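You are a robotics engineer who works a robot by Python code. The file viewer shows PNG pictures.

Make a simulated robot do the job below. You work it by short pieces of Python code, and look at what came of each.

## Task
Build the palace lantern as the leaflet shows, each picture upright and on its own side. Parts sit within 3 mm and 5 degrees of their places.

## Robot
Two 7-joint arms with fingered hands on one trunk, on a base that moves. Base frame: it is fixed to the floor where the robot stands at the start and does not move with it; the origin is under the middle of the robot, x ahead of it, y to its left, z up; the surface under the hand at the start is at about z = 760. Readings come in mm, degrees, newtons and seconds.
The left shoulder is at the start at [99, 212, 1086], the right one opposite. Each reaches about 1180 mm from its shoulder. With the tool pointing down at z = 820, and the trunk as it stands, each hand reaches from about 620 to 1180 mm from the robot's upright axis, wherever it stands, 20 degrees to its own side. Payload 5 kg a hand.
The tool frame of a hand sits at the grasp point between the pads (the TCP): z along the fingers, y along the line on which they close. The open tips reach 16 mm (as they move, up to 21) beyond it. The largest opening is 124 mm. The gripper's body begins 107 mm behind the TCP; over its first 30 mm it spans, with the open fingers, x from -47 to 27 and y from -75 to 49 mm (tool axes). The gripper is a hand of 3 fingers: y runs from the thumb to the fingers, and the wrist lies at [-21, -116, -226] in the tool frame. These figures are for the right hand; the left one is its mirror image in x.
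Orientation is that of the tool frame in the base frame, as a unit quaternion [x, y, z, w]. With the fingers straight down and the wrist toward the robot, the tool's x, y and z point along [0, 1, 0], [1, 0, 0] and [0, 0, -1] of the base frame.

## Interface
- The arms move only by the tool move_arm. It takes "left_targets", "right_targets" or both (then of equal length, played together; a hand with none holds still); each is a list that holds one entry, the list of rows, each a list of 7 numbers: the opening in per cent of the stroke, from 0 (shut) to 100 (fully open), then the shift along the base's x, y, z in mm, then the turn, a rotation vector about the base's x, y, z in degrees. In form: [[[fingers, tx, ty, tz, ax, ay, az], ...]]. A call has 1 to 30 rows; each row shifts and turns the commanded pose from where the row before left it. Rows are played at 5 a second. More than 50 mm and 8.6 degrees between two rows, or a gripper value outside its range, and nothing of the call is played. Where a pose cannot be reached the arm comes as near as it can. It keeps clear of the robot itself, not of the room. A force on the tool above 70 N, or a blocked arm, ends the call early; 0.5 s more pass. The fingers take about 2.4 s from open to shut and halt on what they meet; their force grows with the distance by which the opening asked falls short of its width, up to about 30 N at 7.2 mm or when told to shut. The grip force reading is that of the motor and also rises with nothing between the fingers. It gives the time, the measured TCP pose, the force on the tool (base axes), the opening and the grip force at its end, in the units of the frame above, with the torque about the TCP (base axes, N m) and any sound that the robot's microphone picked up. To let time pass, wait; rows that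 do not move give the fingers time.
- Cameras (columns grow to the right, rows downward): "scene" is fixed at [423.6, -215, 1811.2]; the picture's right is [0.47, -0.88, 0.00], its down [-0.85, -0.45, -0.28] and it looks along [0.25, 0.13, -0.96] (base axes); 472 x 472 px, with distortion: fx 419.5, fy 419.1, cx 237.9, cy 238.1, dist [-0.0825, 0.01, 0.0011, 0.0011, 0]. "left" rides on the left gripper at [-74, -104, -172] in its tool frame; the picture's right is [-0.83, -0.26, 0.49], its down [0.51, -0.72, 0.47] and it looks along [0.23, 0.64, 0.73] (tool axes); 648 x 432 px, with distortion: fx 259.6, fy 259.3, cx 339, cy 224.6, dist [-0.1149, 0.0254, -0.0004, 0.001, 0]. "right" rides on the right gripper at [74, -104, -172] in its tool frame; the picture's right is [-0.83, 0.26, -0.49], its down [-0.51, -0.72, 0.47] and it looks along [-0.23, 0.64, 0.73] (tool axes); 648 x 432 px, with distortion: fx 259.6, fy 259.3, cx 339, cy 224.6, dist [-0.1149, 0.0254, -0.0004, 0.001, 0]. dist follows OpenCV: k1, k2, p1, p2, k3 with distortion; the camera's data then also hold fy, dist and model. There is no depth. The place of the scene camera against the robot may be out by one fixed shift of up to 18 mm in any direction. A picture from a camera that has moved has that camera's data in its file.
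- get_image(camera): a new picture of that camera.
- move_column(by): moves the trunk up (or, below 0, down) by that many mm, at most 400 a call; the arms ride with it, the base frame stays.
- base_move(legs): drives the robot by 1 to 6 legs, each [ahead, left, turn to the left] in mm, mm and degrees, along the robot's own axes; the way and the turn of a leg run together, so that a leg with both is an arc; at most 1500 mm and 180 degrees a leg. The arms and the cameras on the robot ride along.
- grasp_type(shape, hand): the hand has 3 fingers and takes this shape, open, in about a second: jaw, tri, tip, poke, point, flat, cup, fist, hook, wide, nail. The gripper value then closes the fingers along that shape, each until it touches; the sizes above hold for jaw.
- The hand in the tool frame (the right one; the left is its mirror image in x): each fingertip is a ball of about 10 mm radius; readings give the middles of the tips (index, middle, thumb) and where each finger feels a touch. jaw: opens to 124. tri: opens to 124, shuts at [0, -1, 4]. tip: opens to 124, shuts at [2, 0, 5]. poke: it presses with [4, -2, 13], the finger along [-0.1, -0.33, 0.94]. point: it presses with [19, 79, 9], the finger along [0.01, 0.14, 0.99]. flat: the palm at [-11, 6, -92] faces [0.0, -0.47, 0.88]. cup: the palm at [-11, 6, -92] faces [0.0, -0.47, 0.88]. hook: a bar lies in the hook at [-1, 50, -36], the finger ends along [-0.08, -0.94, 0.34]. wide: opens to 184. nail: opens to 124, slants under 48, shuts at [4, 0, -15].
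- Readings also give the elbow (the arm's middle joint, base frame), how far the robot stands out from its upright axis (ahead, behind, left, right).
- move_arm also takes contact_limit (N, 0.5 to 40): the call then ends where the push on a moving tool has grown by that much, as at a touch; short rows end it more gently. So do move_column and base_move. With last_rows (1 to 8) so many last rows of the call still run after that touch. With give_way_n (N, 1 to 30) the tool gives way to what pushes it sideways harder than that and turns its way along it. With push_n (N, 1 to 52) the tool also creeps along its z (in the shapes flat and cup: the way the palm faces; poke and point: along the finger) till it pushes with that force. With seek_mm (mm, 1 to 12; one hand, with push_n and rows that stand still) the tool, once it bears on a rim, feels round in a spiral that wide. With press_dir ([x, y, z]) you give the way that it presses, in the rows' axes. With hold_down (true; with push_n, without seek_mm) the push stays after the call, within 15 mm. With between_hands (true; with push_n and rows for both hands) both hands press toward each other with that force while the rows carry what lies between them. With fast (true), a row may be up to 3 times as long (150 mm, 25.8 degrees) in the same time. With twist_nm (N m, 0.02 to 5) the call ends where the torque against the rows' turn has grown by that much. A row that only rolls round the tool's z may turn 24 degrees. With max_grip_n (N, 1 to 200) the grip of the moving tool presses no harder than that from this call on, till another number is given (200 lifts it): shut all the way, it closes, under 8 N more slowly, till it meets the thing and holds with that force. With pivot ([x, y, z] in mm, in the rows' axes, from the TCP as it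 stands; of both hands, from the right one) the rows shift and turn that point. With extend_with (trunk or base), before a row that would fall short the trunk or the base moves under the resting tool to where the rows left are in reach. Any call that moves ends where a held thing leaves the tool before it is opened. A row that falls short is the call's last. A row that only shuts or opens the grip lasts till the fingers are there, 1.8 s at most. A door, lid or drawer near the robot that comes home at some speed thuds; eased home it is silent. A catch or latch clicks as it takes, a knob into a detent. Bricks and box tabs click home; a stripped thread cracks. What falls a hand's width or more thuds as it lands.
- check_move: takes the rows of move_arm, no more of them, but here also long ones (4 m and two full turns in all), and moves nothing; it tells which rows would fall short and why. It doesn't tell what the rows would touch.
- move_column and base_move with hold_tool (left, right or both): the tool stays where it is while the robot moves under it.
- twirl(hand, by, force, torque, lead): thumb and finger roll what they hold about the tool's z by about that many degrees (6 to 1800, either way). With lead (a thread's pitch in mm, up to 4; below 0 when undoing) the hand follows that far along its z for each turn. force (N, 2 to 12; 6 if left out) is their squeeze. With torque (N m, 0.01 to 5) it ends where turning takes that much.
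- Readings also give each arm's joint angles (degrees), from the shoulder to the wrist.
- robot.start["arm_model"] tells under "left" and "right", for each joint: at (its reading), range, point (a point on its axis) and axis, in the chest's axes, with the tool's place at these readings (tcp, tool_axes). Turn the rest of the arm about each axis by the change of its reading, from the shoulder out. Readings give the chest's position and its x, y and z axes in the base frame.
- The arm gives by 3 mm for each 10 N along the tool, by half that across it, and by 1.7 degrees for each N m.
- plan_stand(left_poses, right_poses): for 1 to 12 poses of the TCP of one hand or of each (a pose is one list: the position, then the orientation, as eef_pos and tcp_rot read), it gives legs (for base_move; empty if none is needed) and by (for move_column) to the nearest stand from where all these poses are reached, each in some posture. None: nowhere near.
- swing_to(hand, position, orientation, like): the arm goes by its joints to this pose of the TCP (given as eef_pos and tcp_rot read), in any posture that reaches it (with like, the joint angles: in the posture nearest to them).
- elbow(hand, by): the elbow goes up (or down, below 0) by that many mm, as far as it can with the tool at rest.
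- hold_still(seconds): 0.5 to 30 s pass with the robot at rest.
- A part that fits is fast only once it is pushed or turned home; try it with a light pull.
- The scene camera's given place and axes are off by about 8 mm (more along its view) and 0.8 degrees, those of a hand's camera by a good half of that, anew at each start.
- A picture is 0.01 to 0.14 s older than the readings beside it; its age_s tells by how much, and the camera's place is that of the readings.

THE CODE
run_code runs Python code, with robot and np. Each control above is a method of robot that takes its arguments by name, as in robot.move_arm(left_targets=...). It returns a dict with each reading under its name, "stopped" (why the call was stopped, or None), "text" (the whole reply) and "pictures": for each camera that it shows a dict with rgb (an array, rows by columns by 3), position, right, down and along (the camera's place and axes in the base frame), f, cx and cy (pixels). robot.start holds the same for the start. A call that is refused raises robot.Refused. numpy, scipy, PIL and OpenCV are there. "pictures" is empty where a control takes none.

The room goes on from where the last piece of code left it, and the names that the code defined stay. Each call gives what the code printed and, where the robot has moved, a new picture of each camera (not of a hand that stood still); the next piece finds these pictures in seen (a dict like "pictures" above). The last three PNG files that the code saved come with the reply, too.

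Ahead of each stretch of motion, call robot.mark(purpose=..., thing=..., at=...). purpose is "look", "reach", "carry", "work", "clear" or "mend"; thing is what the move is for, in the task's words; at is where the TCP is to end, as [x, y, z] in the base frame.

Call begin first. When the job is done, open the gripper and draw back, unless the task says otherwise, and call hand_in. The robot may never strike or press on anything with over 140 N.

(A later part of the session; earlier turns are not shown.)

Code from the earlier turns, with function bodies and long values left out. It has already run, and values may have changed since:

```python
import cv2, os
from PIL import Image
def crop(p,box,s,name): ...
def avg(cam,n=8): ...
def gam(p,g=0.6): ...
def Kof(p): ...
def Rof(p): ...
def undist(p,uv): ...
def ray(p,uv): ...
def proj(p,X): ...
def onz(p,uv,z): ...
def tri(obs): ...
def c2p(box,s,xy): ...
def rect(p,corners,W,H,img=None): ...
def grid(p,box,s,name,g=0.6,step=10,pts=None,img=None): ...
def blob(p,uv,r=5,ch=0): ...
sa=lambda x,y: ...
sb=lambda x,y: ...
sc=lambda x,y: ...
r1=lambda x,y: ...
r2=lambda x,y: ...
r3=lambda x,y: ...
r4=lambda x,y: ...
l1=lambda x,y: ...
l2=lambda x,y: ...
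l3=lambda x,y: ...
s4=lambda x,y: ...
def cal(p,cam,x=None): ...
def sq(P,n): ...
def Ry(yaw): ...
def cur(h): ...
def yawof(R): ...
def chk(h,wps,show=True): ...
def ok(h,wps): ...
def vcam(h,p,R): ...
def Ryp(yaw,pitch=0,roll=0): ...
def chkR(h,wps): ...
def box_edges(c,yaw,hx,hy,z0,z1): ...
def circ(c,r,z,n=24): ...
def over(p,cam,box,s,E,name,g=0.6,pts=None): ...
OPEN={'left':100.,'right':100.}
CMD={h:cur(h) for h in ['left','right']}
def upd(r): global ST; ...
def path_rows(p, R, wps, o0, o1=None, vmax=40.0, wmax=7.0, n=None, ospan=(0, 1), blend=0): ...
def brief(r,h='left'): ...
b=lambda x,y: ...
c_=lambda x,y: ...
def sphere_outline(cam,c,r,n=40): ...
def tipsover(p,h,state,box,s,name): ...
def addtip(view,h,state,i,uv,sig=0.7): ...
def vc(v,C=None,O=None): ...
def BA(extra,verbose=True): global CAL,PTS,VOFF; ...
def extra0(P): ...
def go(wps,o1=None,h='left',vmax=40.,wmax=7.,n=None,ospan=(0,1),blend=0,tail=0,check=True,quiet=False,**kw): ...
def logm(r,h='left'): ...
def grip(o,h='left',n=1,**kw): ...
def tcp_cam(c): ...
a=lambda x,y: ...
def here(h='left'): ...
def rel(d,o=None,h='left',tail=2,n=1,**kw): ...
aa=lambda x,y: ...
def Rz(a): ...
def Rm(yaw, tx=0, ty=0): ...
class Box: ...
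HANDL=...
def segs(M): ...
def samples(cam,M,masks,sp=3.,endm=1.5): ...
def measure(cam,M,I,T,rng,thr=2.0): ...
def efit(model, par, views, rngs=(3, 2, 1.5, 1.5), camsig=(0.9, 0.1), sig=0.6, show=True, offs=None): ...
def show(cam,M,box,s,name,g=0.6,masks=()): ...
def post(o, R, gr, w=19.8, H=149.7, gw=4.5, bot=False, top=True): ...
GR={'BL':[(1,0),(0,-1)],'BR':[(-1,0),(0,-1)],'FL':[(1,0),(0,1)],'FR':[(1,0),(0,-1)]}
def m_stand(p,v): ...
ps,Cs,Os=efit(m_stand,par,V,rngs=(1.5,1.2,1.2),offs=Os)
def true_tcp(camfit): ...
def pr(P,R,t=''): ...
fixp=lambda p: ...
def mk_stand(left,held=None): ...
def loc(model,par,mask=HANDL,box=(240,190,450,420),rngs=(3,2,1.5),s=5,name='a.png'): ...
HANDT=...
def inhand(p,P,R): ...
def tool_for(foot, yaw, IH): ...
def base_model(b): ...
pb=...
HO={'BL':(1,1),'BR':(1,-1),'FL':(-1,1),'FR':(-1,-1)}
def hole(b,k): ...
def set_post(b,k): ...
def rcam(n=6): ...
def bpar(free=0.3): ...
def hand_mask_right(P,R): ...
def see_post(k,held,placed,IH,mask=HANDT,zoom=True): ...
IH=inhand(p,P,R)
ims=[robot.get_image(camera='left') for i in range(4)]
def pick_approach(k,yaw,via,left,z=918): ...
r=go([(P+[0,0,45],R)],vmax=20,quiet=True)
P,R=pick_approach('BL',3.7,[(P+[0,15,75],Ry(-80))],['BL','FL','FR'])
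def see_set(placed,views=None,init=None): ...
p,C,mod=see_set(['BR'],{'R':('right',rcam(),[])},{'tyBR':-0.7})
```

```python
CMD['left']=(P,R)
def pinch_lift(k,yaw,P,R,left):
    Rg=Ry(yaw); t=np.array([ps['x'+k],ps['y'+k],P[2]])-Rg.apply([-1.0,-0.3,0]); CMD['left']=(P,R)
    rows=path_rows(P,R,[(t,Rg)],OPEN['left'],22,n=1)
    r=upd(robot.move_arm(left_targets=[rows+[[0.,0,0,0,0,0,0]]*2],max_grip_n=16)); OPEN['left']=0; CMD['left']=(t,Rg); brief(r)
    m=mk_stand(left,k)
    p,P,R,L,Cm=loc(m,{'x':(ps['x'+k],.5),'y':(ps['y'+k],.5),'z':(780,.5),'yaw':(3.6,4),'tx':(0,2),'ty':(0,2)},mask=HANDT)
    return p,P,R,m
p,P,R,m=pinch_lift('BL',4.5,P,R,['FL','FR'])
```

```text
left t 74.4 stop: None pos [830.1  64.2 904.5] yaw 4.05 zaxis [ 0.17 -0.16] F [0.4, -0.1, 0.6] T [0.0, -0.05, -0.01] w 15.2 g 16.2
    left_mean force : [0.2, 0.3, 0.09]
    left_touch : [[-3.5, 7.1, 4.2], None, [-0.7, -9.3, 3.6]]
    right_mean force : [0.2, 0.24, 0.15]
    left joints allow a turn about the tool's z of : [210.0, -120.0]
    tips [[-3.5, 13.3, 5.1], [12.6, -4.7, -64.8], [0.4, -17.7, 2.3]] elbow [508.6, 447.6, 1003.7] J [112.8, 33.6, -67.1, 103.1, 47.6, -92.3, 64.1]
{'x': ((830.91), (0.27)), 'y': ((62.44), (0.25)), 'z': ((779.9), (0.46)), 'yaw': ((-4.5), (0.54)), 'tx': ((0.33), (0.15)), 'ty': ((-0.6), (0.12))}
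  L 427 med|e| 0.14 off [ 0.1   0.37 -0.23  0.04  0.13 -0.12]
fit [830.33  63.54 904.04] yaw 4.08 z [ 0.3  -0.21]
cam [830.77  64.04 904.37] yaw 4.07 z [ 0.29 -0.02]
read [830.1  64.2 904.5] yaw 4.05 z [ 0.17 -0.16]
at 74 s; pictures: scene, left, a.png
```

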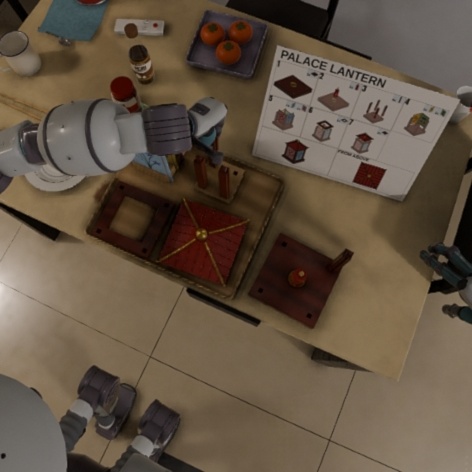

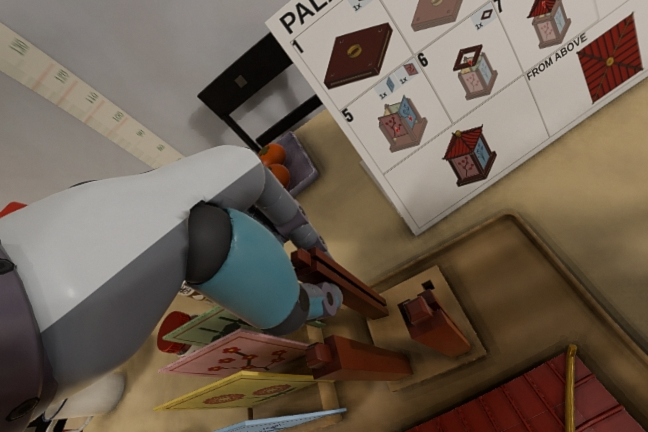

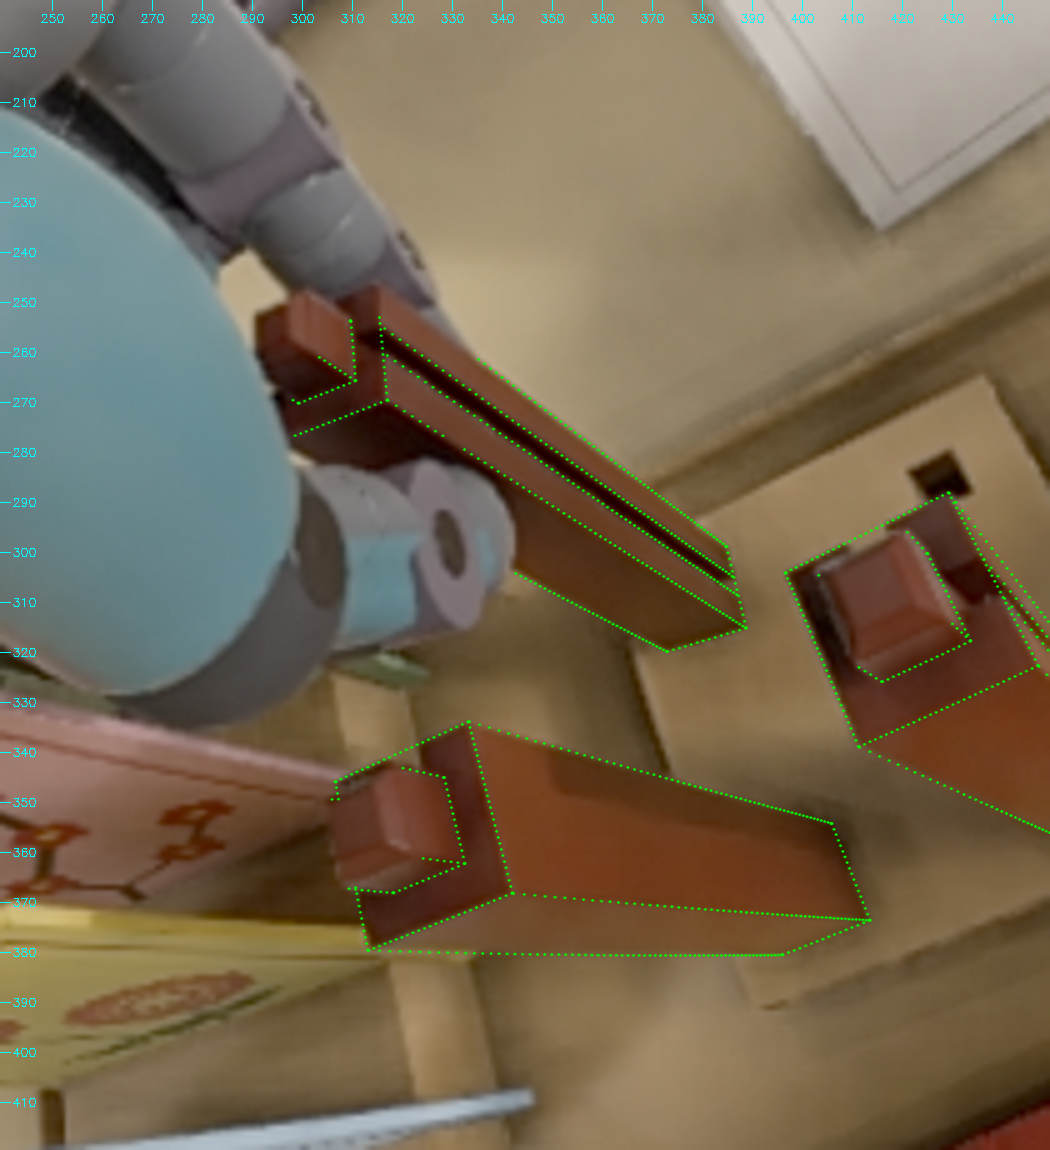

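```python
robot.mark(purpose='carry',thing='post',at=[715.6,-198,915])
CMD['left']=(P,Ry(4.1)); q=np.array([830.6,63.0,0])
r=go([(q+[0,0,904.6],Ry(10.5)),(q+[0,0,926],Ry(12))],vmax=5,wmax=3.5,contact_limit=6)
IH=inhand(p,P,R); P2,R2=here(); f=P2+R2.apply(IH[0])
p,P,R,L,Cm=loc(m,{'x':(f[0],2),'y':(f[1],2),'z':(f[2],1.),'yaw':(3,4),'tx':(0,2),'ty':(0,2)},mask=HANDT,rngs=(4,3,2,1.5))
IH=inhand(p,P,R); print(IH[0])
```

```text
left t 76.5 stop: None pos [831.9  61.9 926.3] yaw 12.02 zaxis [-0.03  0.32] F [0.7, 0.5, -0.4] T [0.02, -0.01, 0.03] w 15.2 g 16.1
    left_touch : [[-1.7, 6.0, 3.8], None, [-0.7, -9.3, 2.9]]
    left joints allow a turn about the tool's z of : [220.0, -120.0]
    tips [[-2.6, 13.2, 4.3], [12.1, -3.1, -70.7], [0.3, -17.2, 3.2]] elbow [520.2, 430.5, 1009.8] J [114.4, 31.2, -66.4, 101.9, 46.5, -99.1, 70.1]
    cmd [830.6  63.  926. ] mount [ -72.18 -105.34 -171.87]
{'x': ((830.37), (0.37)), 'y': ((63.32), (0.4)), 'z': ((801.03), (0.86)), 'yaw': ((3.32), (0.54)), 'tx': ((1.04), (0.19)), 'ty': ((-0.97), (0.18))}
  L 395 med|e| 0.14 off [-1.47  0.28 -0.04  0.12  0.08 -0.02]
fit [830.61  62.59 926.09] yaw 11.96 z [-0.01  0.18]
cam [830.35  61.61 925.49] yaw 12.04 z [-0.09  0.27]
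read [831.9  61.9 926.3] yaw 12.02 z [-0.03  0.32]
[  0.38  -0.14 125.06]
at 76 s; pictures: scene, left, a.png
```

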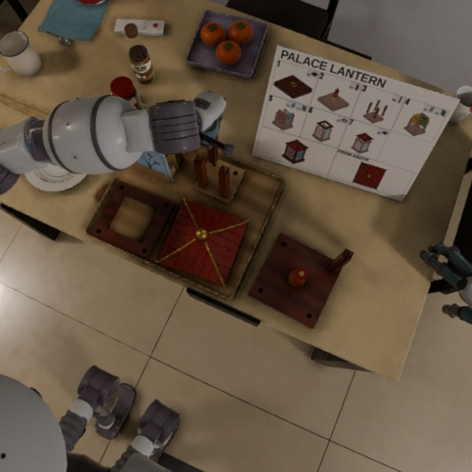

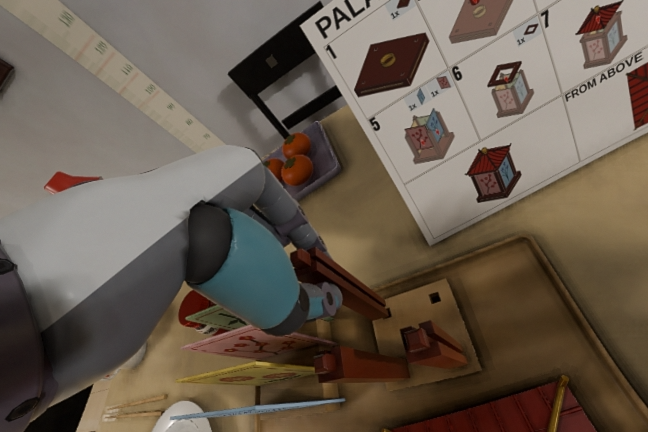

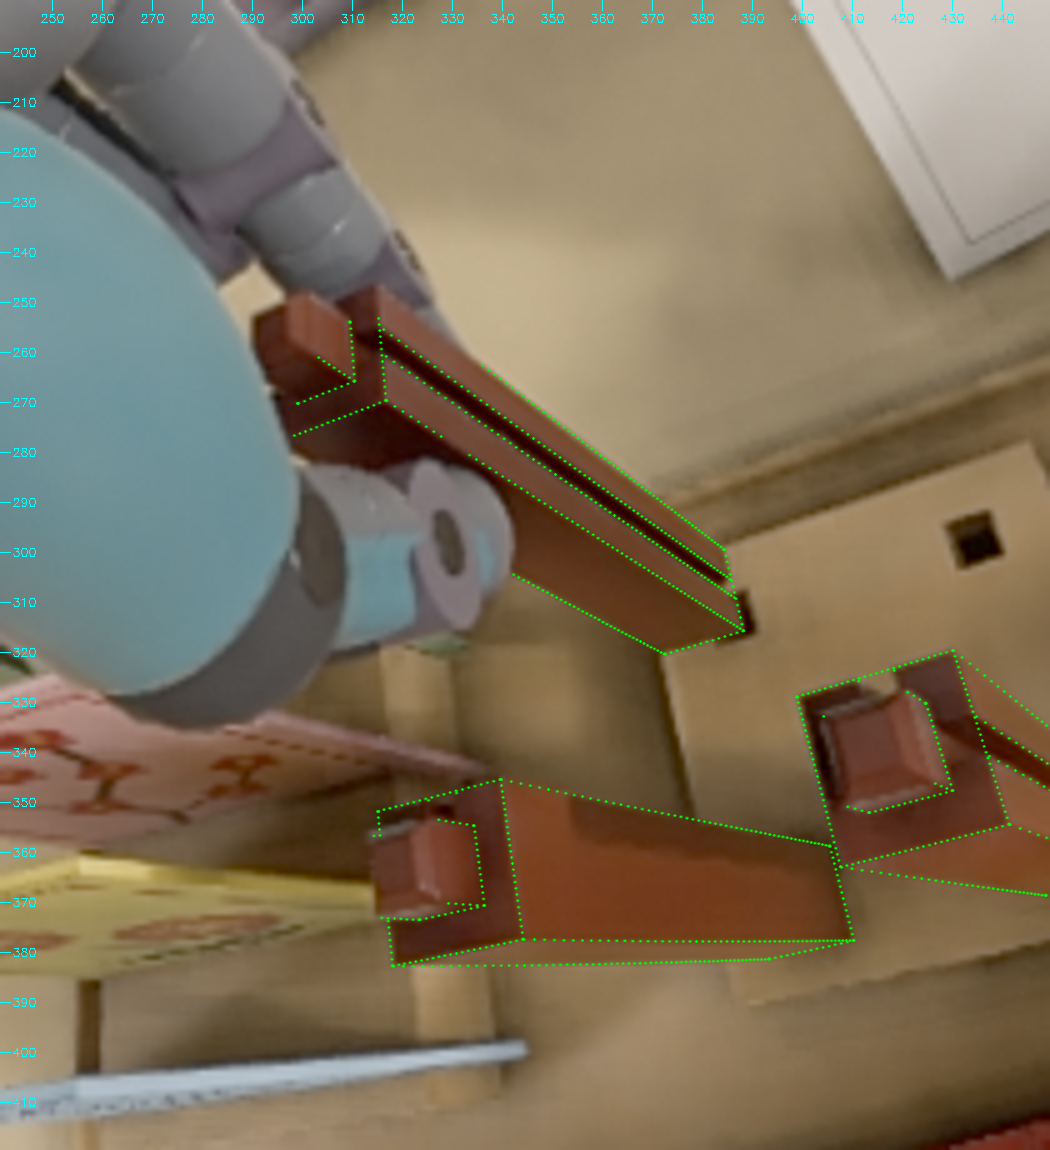

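```python
CMD['left']=(P,R)
Pt,Rt=tool_for(hole(pb,'BL')+[0,0,21],-90.25,IH); pr(Pt,Rt)
r=go([((830.6,62,972),R),((828,-50,978),Ry(-15)),(Pt+[0,0,32],Rt),(Pt,Rt)],blend=0.7,vmax=35,tail=1)
p,P,R,d=see_post('BL','BL',['BR'],IH)
```

```text
[ 717.28 -196.39  936.31] yaw -81.60 z [-0.86 -0.98]
left t 80.6 stop: None pos [ 716.3 -196.   939.3] yaw -81.27 zaxis [-1.19 -1.01] F [-0.3, 0.0, -0.2] T [-0.02, -0.02, -0.03] w 15.2 g 16.1
    left_touch : [[-1.5, 7.1, 3.8], None, [-1.2, -8.9, 3.5]]
    left joints allow a turn about the tool's z of : [150.0, -200.0]
    tips [[-2.6, 13.2, 4.3], [12.1, -3.1, -70.7], [0.6, -17.5, 2.5]] elbow [560.7, 296.5, 989.2] J [112.2, 14.2, -61.7, 91.8, 83.5, -77.4, -9.0]
    cmd [ 717.28 -196.39  936.31] mount [ -71.9  -106.81 -171.52]
{'bx': ((650.68), (0.28)), 'by': ((-262.86), (0.27)), 'byaw': ((-0.13), (0.08)), 'x': ((712.21), (0.34)), 'y': ((-196.23), (0.38)), 'z': ((814.44), (0.51)), 'yaw': ((-90.76), (0.53)), 'tx': ((0.31), (0.13)), 'ty': ((0.13), (0.16))}
  L 541 med|e| 0.16 off [ 0.32 -1.08  0.73  0.12 -0.01 -0.08]
  R 426 med|e| 0.23 off [-1.33 -0.45  0.57  0.01  0.06 -0.03]
fit [ 715.27 -194.86  938.11] yaw -81.37 z [-1.31 -1.11]
read [ 716.3 -196.   939.3] yaw -81.27 z [-1.19 -1.01]
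tip - hole [-3.57  1.87 12.16] yaw err -0.6249282837888046
at 81 s; pictures: scene, left, a.png, b.png
```

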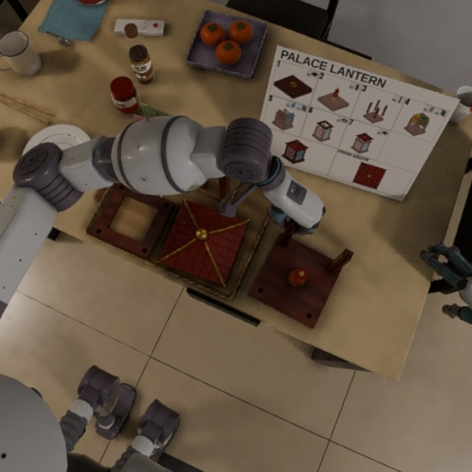

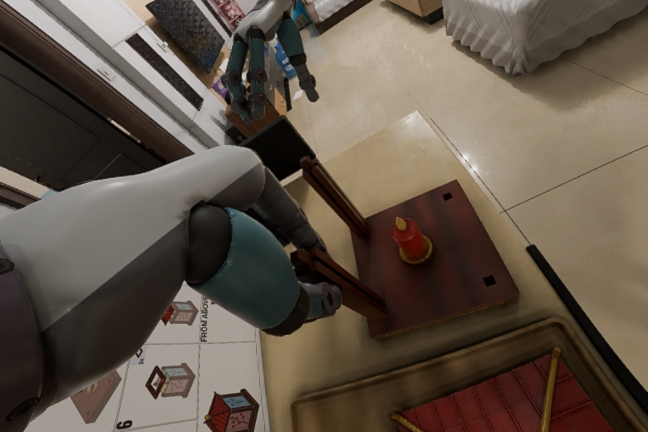

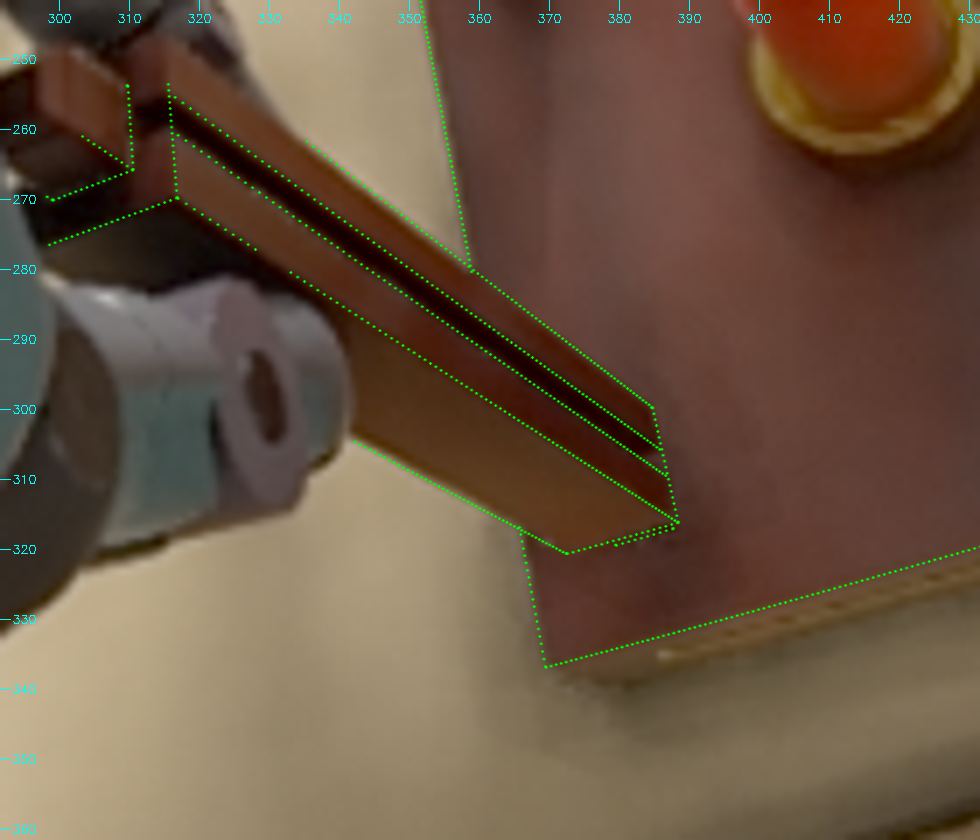

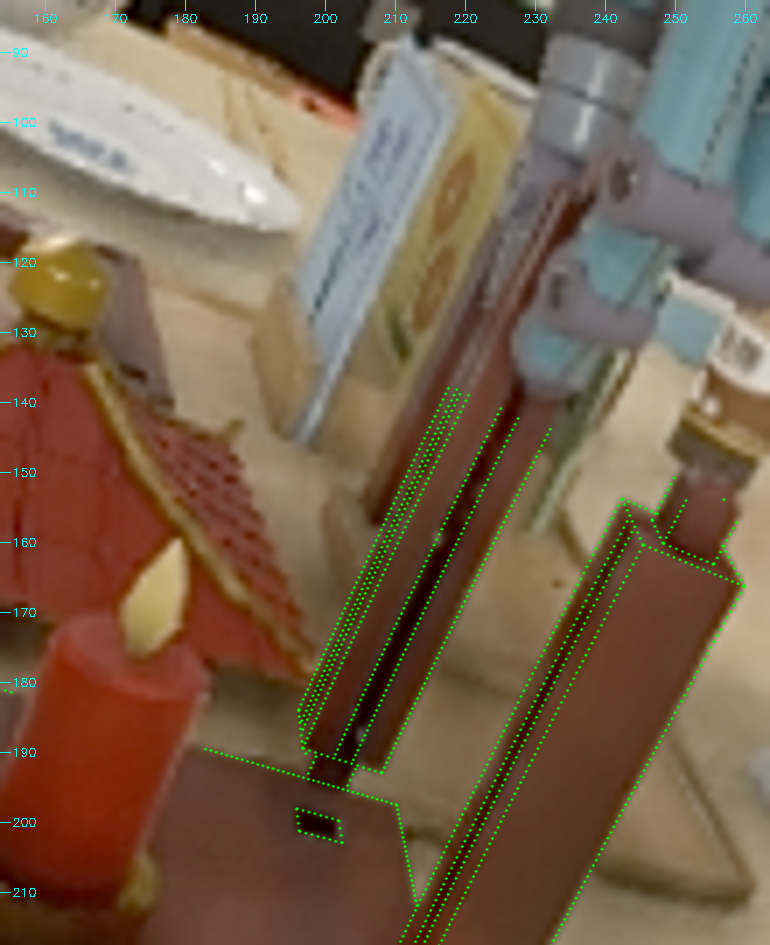

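```python
PP={}  # measured poses of the placed posts
def ppar(placed,st=0.7):
    par={}
    for k in placed:
        h=hole(pb,k); i=PP.get(k,dict(x=h[0],y=h[1],yaw=pb['byaw'],tx=0,ty=0))
        par.update({'x'+k:(i['x'],.35),'y'+k:(i['y'],.35),'yaw'+k:(i['yaw'],1.5),'tx'+k:(i['tx'],st),'ty'+k:(i['ty'],st)})
    return par
def pmod(p,placed):
    M=[]
    for k in placed:
        Q=Rm(p['yaw'+k],p['tx'+k],p['ty'+k]); sx,sy=HO[k]; M+=post(np.array([p['x'+k],p['y'+k],p['bz']])+Q@[0,0,149.7],Q,[(-sx,0),(0,-sy)])
    return M
def pkeep(p,placed):
    for k in placed: PP[k]={a:p[a+k] for a in ['x','y','yaw','tx','ty']}
def see_post(k,held,placed,IH,mask=HANDT):
    L=avg('left',6);Rr=rcam(); P,R=tcp_cam(L); f=P+R.apply(IH[0]); Q=R.as_matrix()@IH[1]
    par={**bpar(),**ppar(placed),'x':(f[0],3),'y':(f[1],3),'z':(f[2],3),'yaw':(np.degrees(np.arctan2(Q[1,0],Q[0,0])),3),'tx':(np.degrees(Q[0,2]),1.5),'ty':(np.degrees(Q[1,2]),1.5)}
    def mod(p,v):
        Q=Rm(p['yaw'],p['tx'],p['ty']); return base_model(p)+post(np.array([p['x'],p['y'],p['z']])+Q@[0,0,149.7],Q,GR[held],bot=True)+pmod(p,placed)
    mr=hand_mask_right(P,R)
    p,C,O=efit(mod,par,{'L':('left',L,[mask]),'R':('right',Rr,[mr])},camsig=(0.9,0.1))
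    P,R=true_tcp(C['L']); pr(P,R,'fit'); pr(*cur('left'),'read'); pkeep(p,placed)
    tip=np.array([p['x'],p['y'],p['z']])-Rm(p['yaw'],p['tx'],p['ty'])@[0,0,14]; print('tip - hole',tip-hole(p,k),'yaw err',(p['yaw']-p['byaw']+45)%90-45)
    u,v=proj(C['L'],tip)[0].astype(int); a=show(C['L'],mod(p,'L'),(u-90,v-80,u+40,v+40),5,'a.png',masks=[mask])
    u,v=proj(C['R'],tip)[0].astype(int); b=show(C['R'],mod(p,'R'),(u-45,v-100,u+65,v+20),5,'a.png',masks=[mr])
    Image.fromarray(np.hstack([a,b])).save('a.png')
    return p,P,R,tip-hole(p,k)
p,P,R,d=see_post('BL','BL',['BR'],inhand(p,P,R))
IH=inhand(p,P,R); Pt,Rt=tool_for(hole(p,'BL')+[0,0,16.5],-90.25,IH); CMD['left']=(P,R)
r=go([(Pt,Rt)],n=3,tail=1,quiet=True)
p,P,R,d=see_post('BL','BL',['BR'],IH)
```

```text
{'bx': ((650.39), (0.23)), 'by': ((-262.74), (0.25)), 'byaw': ((-0.21), (0.08)), 'xBR': ((715.41), (0.24)), 'yBR': ((-328.14), (0.29)), 'yawBR': ((0.09), (0.46)), 'txBR': ((0.07), (0.09)), 'tyBR': ((-0.38), (0.18)), 'x': ((712.28), (0.3)), 'y': ((-196.38), (0.35)), 'z': ((814.2), (0.53)), 'yaw': ((-90.68), (0.53)), 'tx': ((0.35), (0.13)), 'ty': ((0.05), (0.17))}
  L 541 med|e| 0.13 off [ 0.25 -1.27  0.48  0.11  0.04 -0.03]
  R 425 med|e| 0.20 off [-0.41 -0.22  0.28 -0.03 -0.02  0.07]
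fit [ 715.1  -194.83  938.35] yaw -81.42 z [-1.31 -1.07]
read [ 716.3 -196.   939.3] yaw -81.27 z [-1.19 -1.01]
tip - hole [-3.31  1.7   9.92] yaw err -0.4706539325109418
{'bx': ((650.54), (0.23)), 'by': ((-262.82), (0.25)), 'byaw': ((-0.23), (0.08)), 'xBR': ((715.55), (0.24)), 'yBR': ((-328.19), (0.29)), 'yawBR': ((0.02), (0.45)), 'txBR': ((0.04), (0.09)), 'tyBR': ((-0.34), (0.18)), 'x': ((716.97), (0.3)), 'y': ((-199.49), (0.34)), 'z': ((806.05), (0.61)), 'yaw': ((-90.0), (0.56)), 'tx': ((-0.19), (0.14)), 'ty': ((0.23), (0.17))}
  L 556 med|e| 0.14 off [ 0.44 -0.85 -0.38  0.07  0.05 -0.  ]
  R 409 med|e| 0.20 off [-0.13 -0.09  0.26 -0.03 -0.03  0.06]
fit [ 718.63 -197.58  930.29] yaw -80.87 z [-0.68 -1.26]
read [ 722.  -198.2  930.6] yaw -80.82 z [-0.59 -1.2 ]
tip - hole [ 1.33 -1.34  1.77] yaw err 0.23700376292626402
at 82 s; pictures: scene, left, a.png
```

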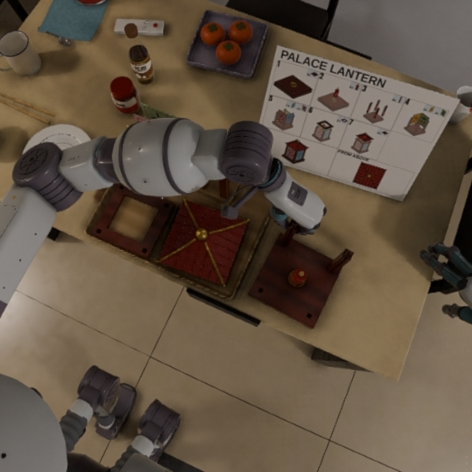

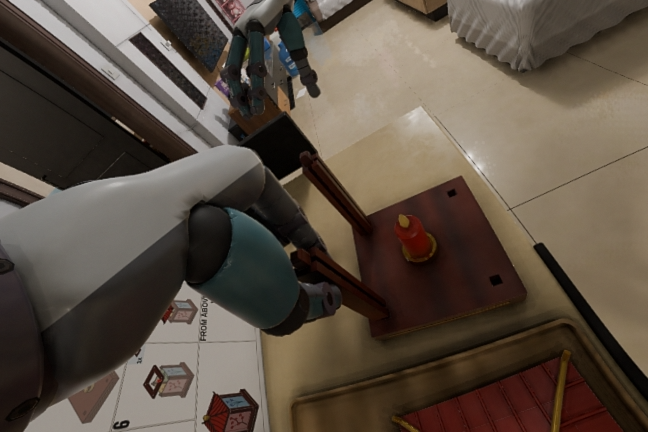

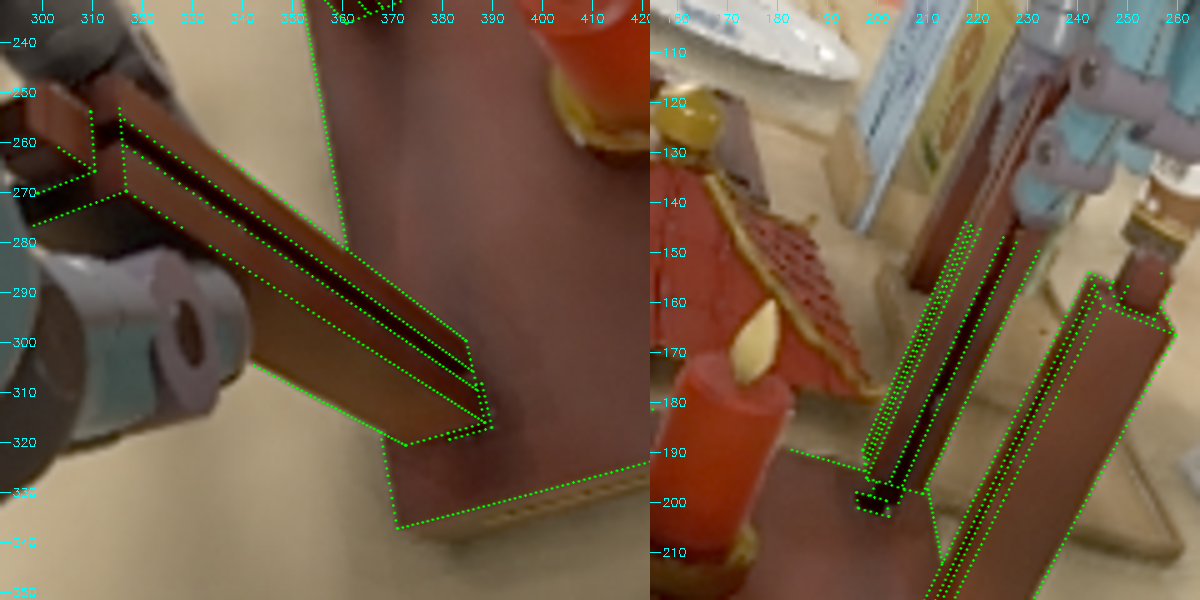

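```python
robot.mark(purpose='work',thing='post',at=[717.4,-196.4,914])
def seat(dxy,depth,lim=6,n=7):
    rows=[[0.,float(dxy[0]),float(dxy[1]),-0.3,0,0,0],[0.,0,0,-0.7,0,0,0]]+[[0.,0,0,-(depth-1)/n,0,0,0]]*n+[[0.,0,0,0,0,0,0]]*2
    r=upd(robot.move_arm(left_targets=[rows],contact_limit=lim)); brief(r); return r
r=seat((-1.2,1.2),18.5)
p,P,R,d=see_post('BL','BL',['BR'],IH)
```

```text
left t 84.2 stop: stopped in row 11 (left hand): the force on the tool changed by as much as was asked; the commanded pose now lies on the row's line, as far along as the tool got pos [ 718.7 -196.7  915.1] yaw -80.70 zaxis [-0.71 -1.21] F [-0.2, 0.0, 0.0] T [-0.02, -0.03, 0.03] w 15.0 g 15.5
    left_mean force : [-0.32, -0.15, 6.15]
    left_touch : [[-1.9, 7.0, 2.8], None, [-0.8, -9.5, 2.8]]
    right_mean force : [0.02, -0.4, -0.11]
    left joints allow a turn about the tool's z of : [150.0, -200.0]
    stopped in row 11 (left hand) : the force on the tool changed by as much as was asked; the commanded pose now lies on the row's line, as far along as the tool got
    tips [[-2.6, 13.2, 4.3], [12.1, -3.1, -70.7], [1.5, -17.4, 1.8]] elbow [557.7, 304.0, 972.3] J [110.9, 14.9, -63.2, 92.5, 81.8, -75.1, -9.0]
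{'bx': ((650.57), (0.23)), 'by': ((-262.89), (0.25)), 'byaw': ((-0.19), (0.08)), 'xBR': ((715.63), (0.24)), 'yBR': ((-328.27), (0.29)), 'yawBR': ((0.06), (0.45)), 'txBR': ((0.05), (0.09)), 'tyBR': ((-0.32), (0.18)), 'x': ((715.48), (0.32)), 'y': ((-198.23), (0.38)), 'z': ((790.65), (0.54)), 'yaw': ((-90.15), (0.6)), 'tx': ((-0.35), (0.16)), 'ty': ((0.1), (0.2))}
  L 570 med|e| 0.14 off [ 1.03  0.25  0.14 -0.02  0.08  0.05]
  R 396 med|e| 0.21 off [-0.13 -0.19  0.27 -0.01 -0.03  0.07]
fit [ 716.77 -196.5   914.49] yaw -80.87 z [-0.65 -1.3 ]
read [ 718.7 -196.7  915.1] yaw -80.70 z [-0.71 -1.21]
tip - hole [ -0.1   -0.04 -13.62] yaw err 0.032740371187301776
at 84 s; pictures: scene, left, a.png
```

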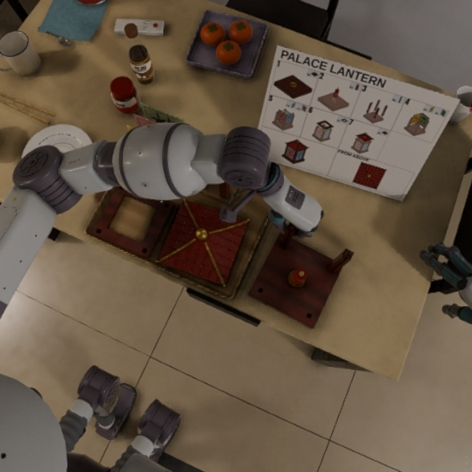

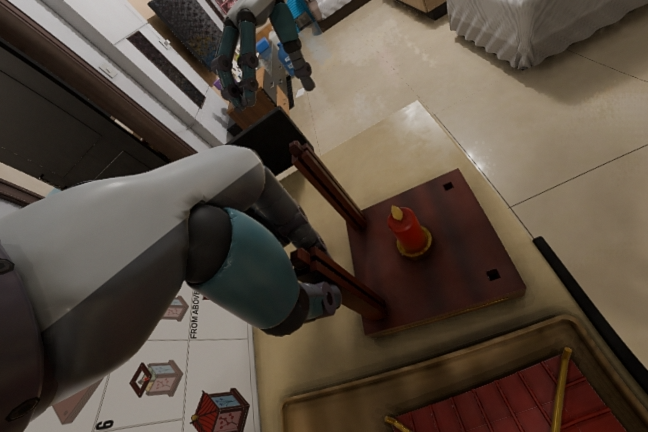

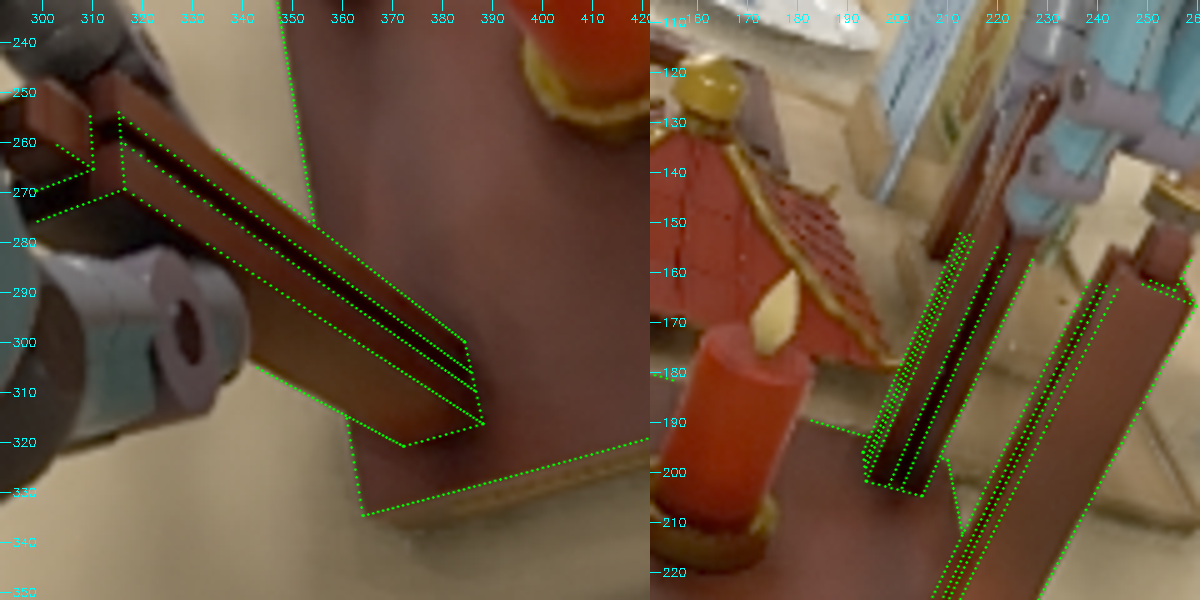

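```python
robot.mark(purpose='clear',thing='post',at=[717,-196,980])
r=grip(28,n=2)
def see_set(placed,mask=HANDL,st=0.7,boxL=None,boxR=(60,60,280,280),useL=True,extra=None):
    L=avg('left',6);Rr=rcam(); P,R=tcp_cam(L); mr=hand_mask_right(P,R)
    mod=lambda p,v:base_model(p)+pmod(p,placed)+(extra(p) if extra else [])
    V={'R':('right',Rr,[mr])}
    if useL: V['L']=('left',L,[mask])
    p,C,O=efit(mod,{**bpar(),**ppar(placed,st)},V); pkeep(p,placed)
    if useL:
        P,R=true_tcp(C['L']); pr(P,R,'fit')
        uv=proj(C['L'],[hole(p,k)+[0,0,z] for k in HO for z in(0,165)]); bx=boxL or (max(0,int(uv[:,0].min()-25)),max(0,int(uv[:,1].min()-25)),min(648,int(uv[:,0].max()+35)),min(432,int(uv[:,1].max()+35)))
        show(C['L'],mod(p,0),bx,4,'a.png',masks=[mask])
    show(C['R'],mod(p,0),boxR,4,'b.png',masks=[mr]); return p,P,R
PP['BL']={a:p[a] for a in ['x','y','tx','ty']}; PP['BL']['yaw']=p['yaw']+90
p,P,R=see_set(['BR','BL'])
```

```text
left t 86.0 stop: None pos [ 718.8 -196.8  914.7] yaw -80.70 zaxis [-0.71 -1.21] F [0.5, -0.8, -0.5] T [-0.01, 0.01, -0.02] w 34.0 g 0.2
    left_mean force : [0.16, -0.02, 0.2]
    right_mean force : [0.08, 0.07, -0.04]
    left joints allow a turn about the tool's z of : [150.0, -200.0]
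    tips [[-1.5, 27.1, 5.2], [13.1, -5.0, -56.6], [0.2, -27.8, 3.3]] elbow [557.7, 304.0, 972.3] J [110.8, 14.9, -63.2, 92.5, 81.8, -75.1, -9.0]
{'bx': ((650.48), (0.2)), 'by': ((-262.95), (0.23)), 'byaw': ((-0.18), (0.08)), 'xBR': ((715.58), (0.22)), 'yBR': ((-328.38), (0.28)), 'yawBR': ((0.04), (0.45)), 'txBR': ((0.05), (0.09)), 'tyBR': ((-0.35), (0.18)), 'xBL': ((715.74), (0.23)), 'yBL': ((-198.07), (0.26)), 'yawBL': ((0.05), (0.62)), 'txBL': ((0.01), (0.16)), 'tyBL': ((-0.09), (0.19))}
  R 392 med|e| 0.21 off [-0.05 -0.06  0.2  -0.02 -0.03  0.06]
  L 539 med|e| 0.13 off [ 1.24  0.17  0.25 -0.02  0.08  0.03]
fit [ 716.78 -196.6   913.94] yaw -80.85 z [-0.67 -1.31]
at 86 s; pictures: scene, left, a.png, b.png
```

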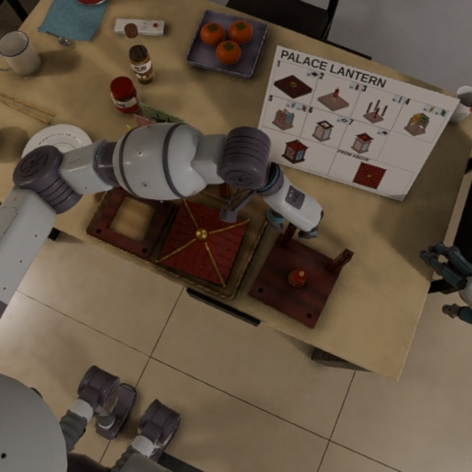

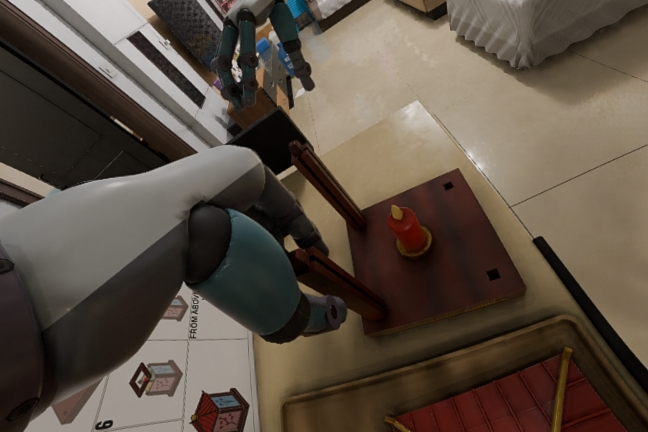

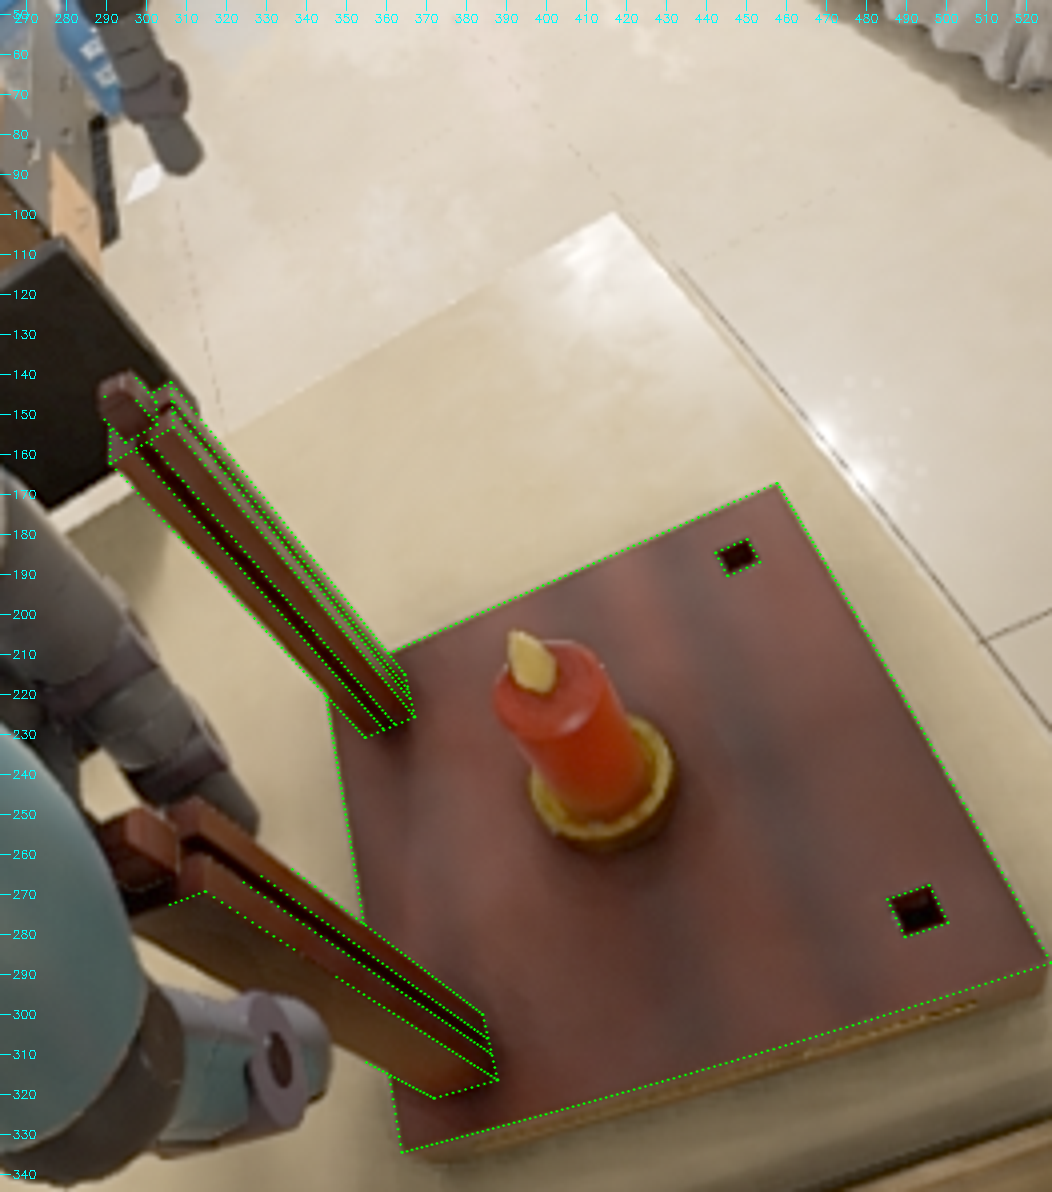

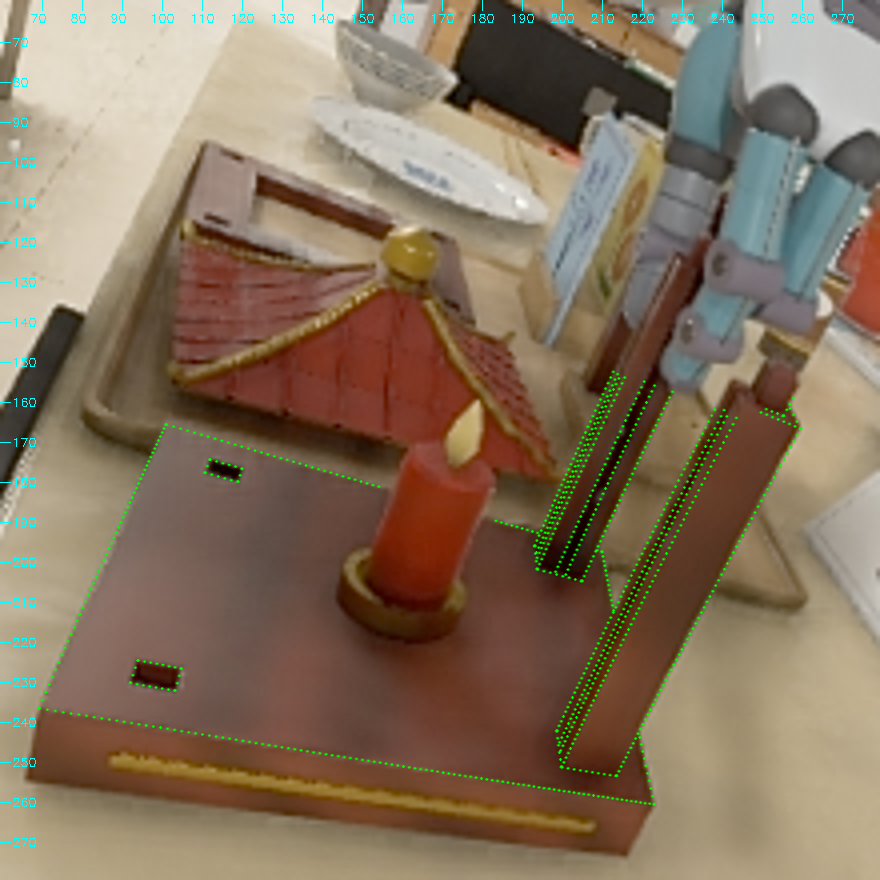

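```python
CMD['left']=(P,R)
print(ok('left',[((585,-327,1040),9),((585,-327,925),9)]))
def sanity():
    P,R=here(); Pr=(P+cur('left')[0])/2; e=Pr-CMD['left'][0]
    if np.linalg.norm(e)>4: print('REBASE',e); CMD['left']=(Pr,CMD['left'][1])
    return e
def pick_approach(k,yaw,via,left,z=912):
    R=Ry(yaw); t=np.array([ps['x'+k],ps['y'+k],z])-R.apply([-1.0,-0.3,0])
    robot.mark(purpose='reach',thing='post',at=t.tolist())
    r=go(via+[(t+[0,0,78],R),(t+[0,0,54],R)],o1=28,blend=0.7,quiet=True); print(sanity())
    r=go([(t,R)],vmax=12,contact_limit=3,tail=1)
    p,P,R,L,Cm=loc(mk_stand(left),{'d':(0,0.01)})
    print('post in tool',R.inv().apply([ps['x'+k],ps['y'+k],P[2]]-P)); return P,R
r=go([(P+[0,0,62],R)],vmax=22,quiet=True); print(sanity())
P,R=pick_approach('FL',9,[(P+[5,25,80],Ry(-72))],['FL','FR'])
```

```text
ok
[-0.37 -1.94 -0.61]
[ 2.39 -1.47  0.88]
left t 93.4 stop: None pos [767.1  58.3 912.8] yaw 9.08 zaxis [-0.25  0.06] F [0.9, -0.3, 0.5] T [-0.01, -0.01, 0.02] w 33.7 g 0.0
    left joints allow a turn about the tool's z of : [230.0, -120.0]
    tips [[-1.5, 27.1, 5.2], [13.1, -5.0, -56.6], [0.2, -27.8, 3.3]] elbow [502.2, 457.5, 1005.4] J [113.2, 34.8, -67.3, 112.2, 48.2, -100.7, 74.1]
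    cmd [764.91  59.09 912.  ] mount [ -72.25 -103.05 -172.4 ]
{}
  L 240 med|e| 0.21 off [-0.65  0.61 -0.43  0.05  0.06 -0.02]
fit [767.56  58.97 913.04] yaw 9.12 z [-0.17 -0.02]
cam [768.08  58.58 912.77] yaw 9.16 z [-0.19  0.05]
read [767.1  58.3 912.8] yaw 9.08 z [-0.25  0.06]
post in tool [-0.47 -2.91  0.01]
at 93 s; pictures: scene, left, a.png
```

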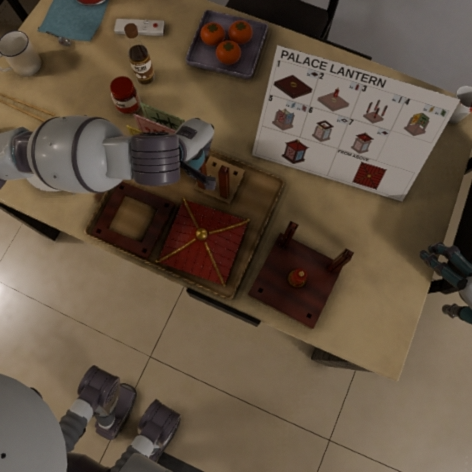

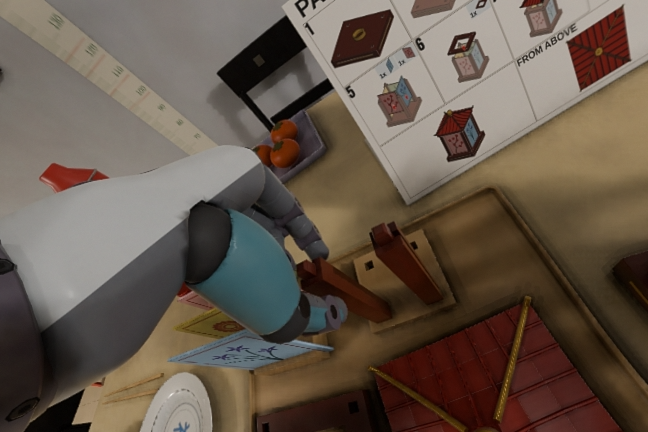

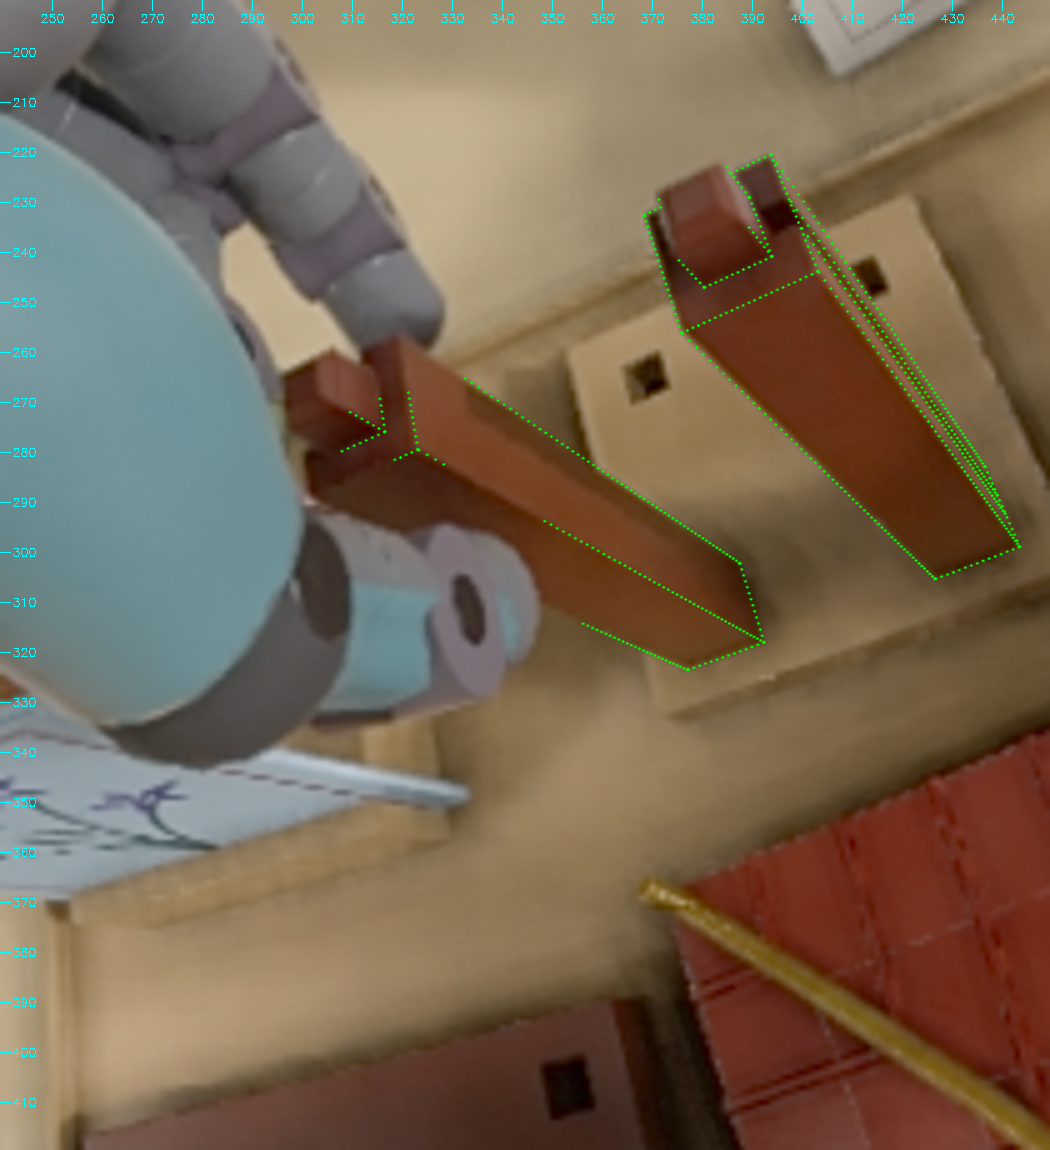

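```python
p,P,R,m=pinch_lift('FL',9.5,P,R,['FR'])
```

```text
left t 95.2 stop: None pos [764.6  58.2 913.6] yaw 9.49 zaxis [0.15 0.17] F [0.7, -0.5, 1.2] T [0.0, -0.05, 0.0] w 12.2 g 15.7
    left_mean force : [-0.04, -0.22, 0.21]
    left_touch : [[-2.0, 9.3, 3.7], None, [-0.9, -7.3, 2.6]]
    right_mean force : [0.24, 0.04, -0.14]
    left joints allow a turn about the tool's z of : [230.0, -100.0]
    tips [[-3.0, 15.0, 5.7], [12.6, -5.5, -66.4], [-0.7, -15.1, 3.4]] elbow [503.5, 455.9, 1006.8] J [113.1, 34.8, -67.3, 112.7, 47.9, -101.1, 74.6]
{'x': ((764.39), (0.32)), 'y': ((58.15), (0.29)), 'z': ((779.84), (0.47)), 'yaw': ((0.71), (0.66)), 'tx': ((1.83), (0.18)), 'ty': ((0.06), (0.16))}
  L 267 med|e| 0.15 off [ 0.38  1.43 -0.89  0.07  0.09 -0.06]
fit [764.43  59.   914.74] yaw 9.43 z [0.13 0.1 ]
cam [765.96  59.45 915.07] yaw 9.46 z [0.09 0.21]
read [764.6  58.2 913.6] yaw 9.49 z [0.15 0.17]
at 95 s; pictures: scene, left, a.png
```

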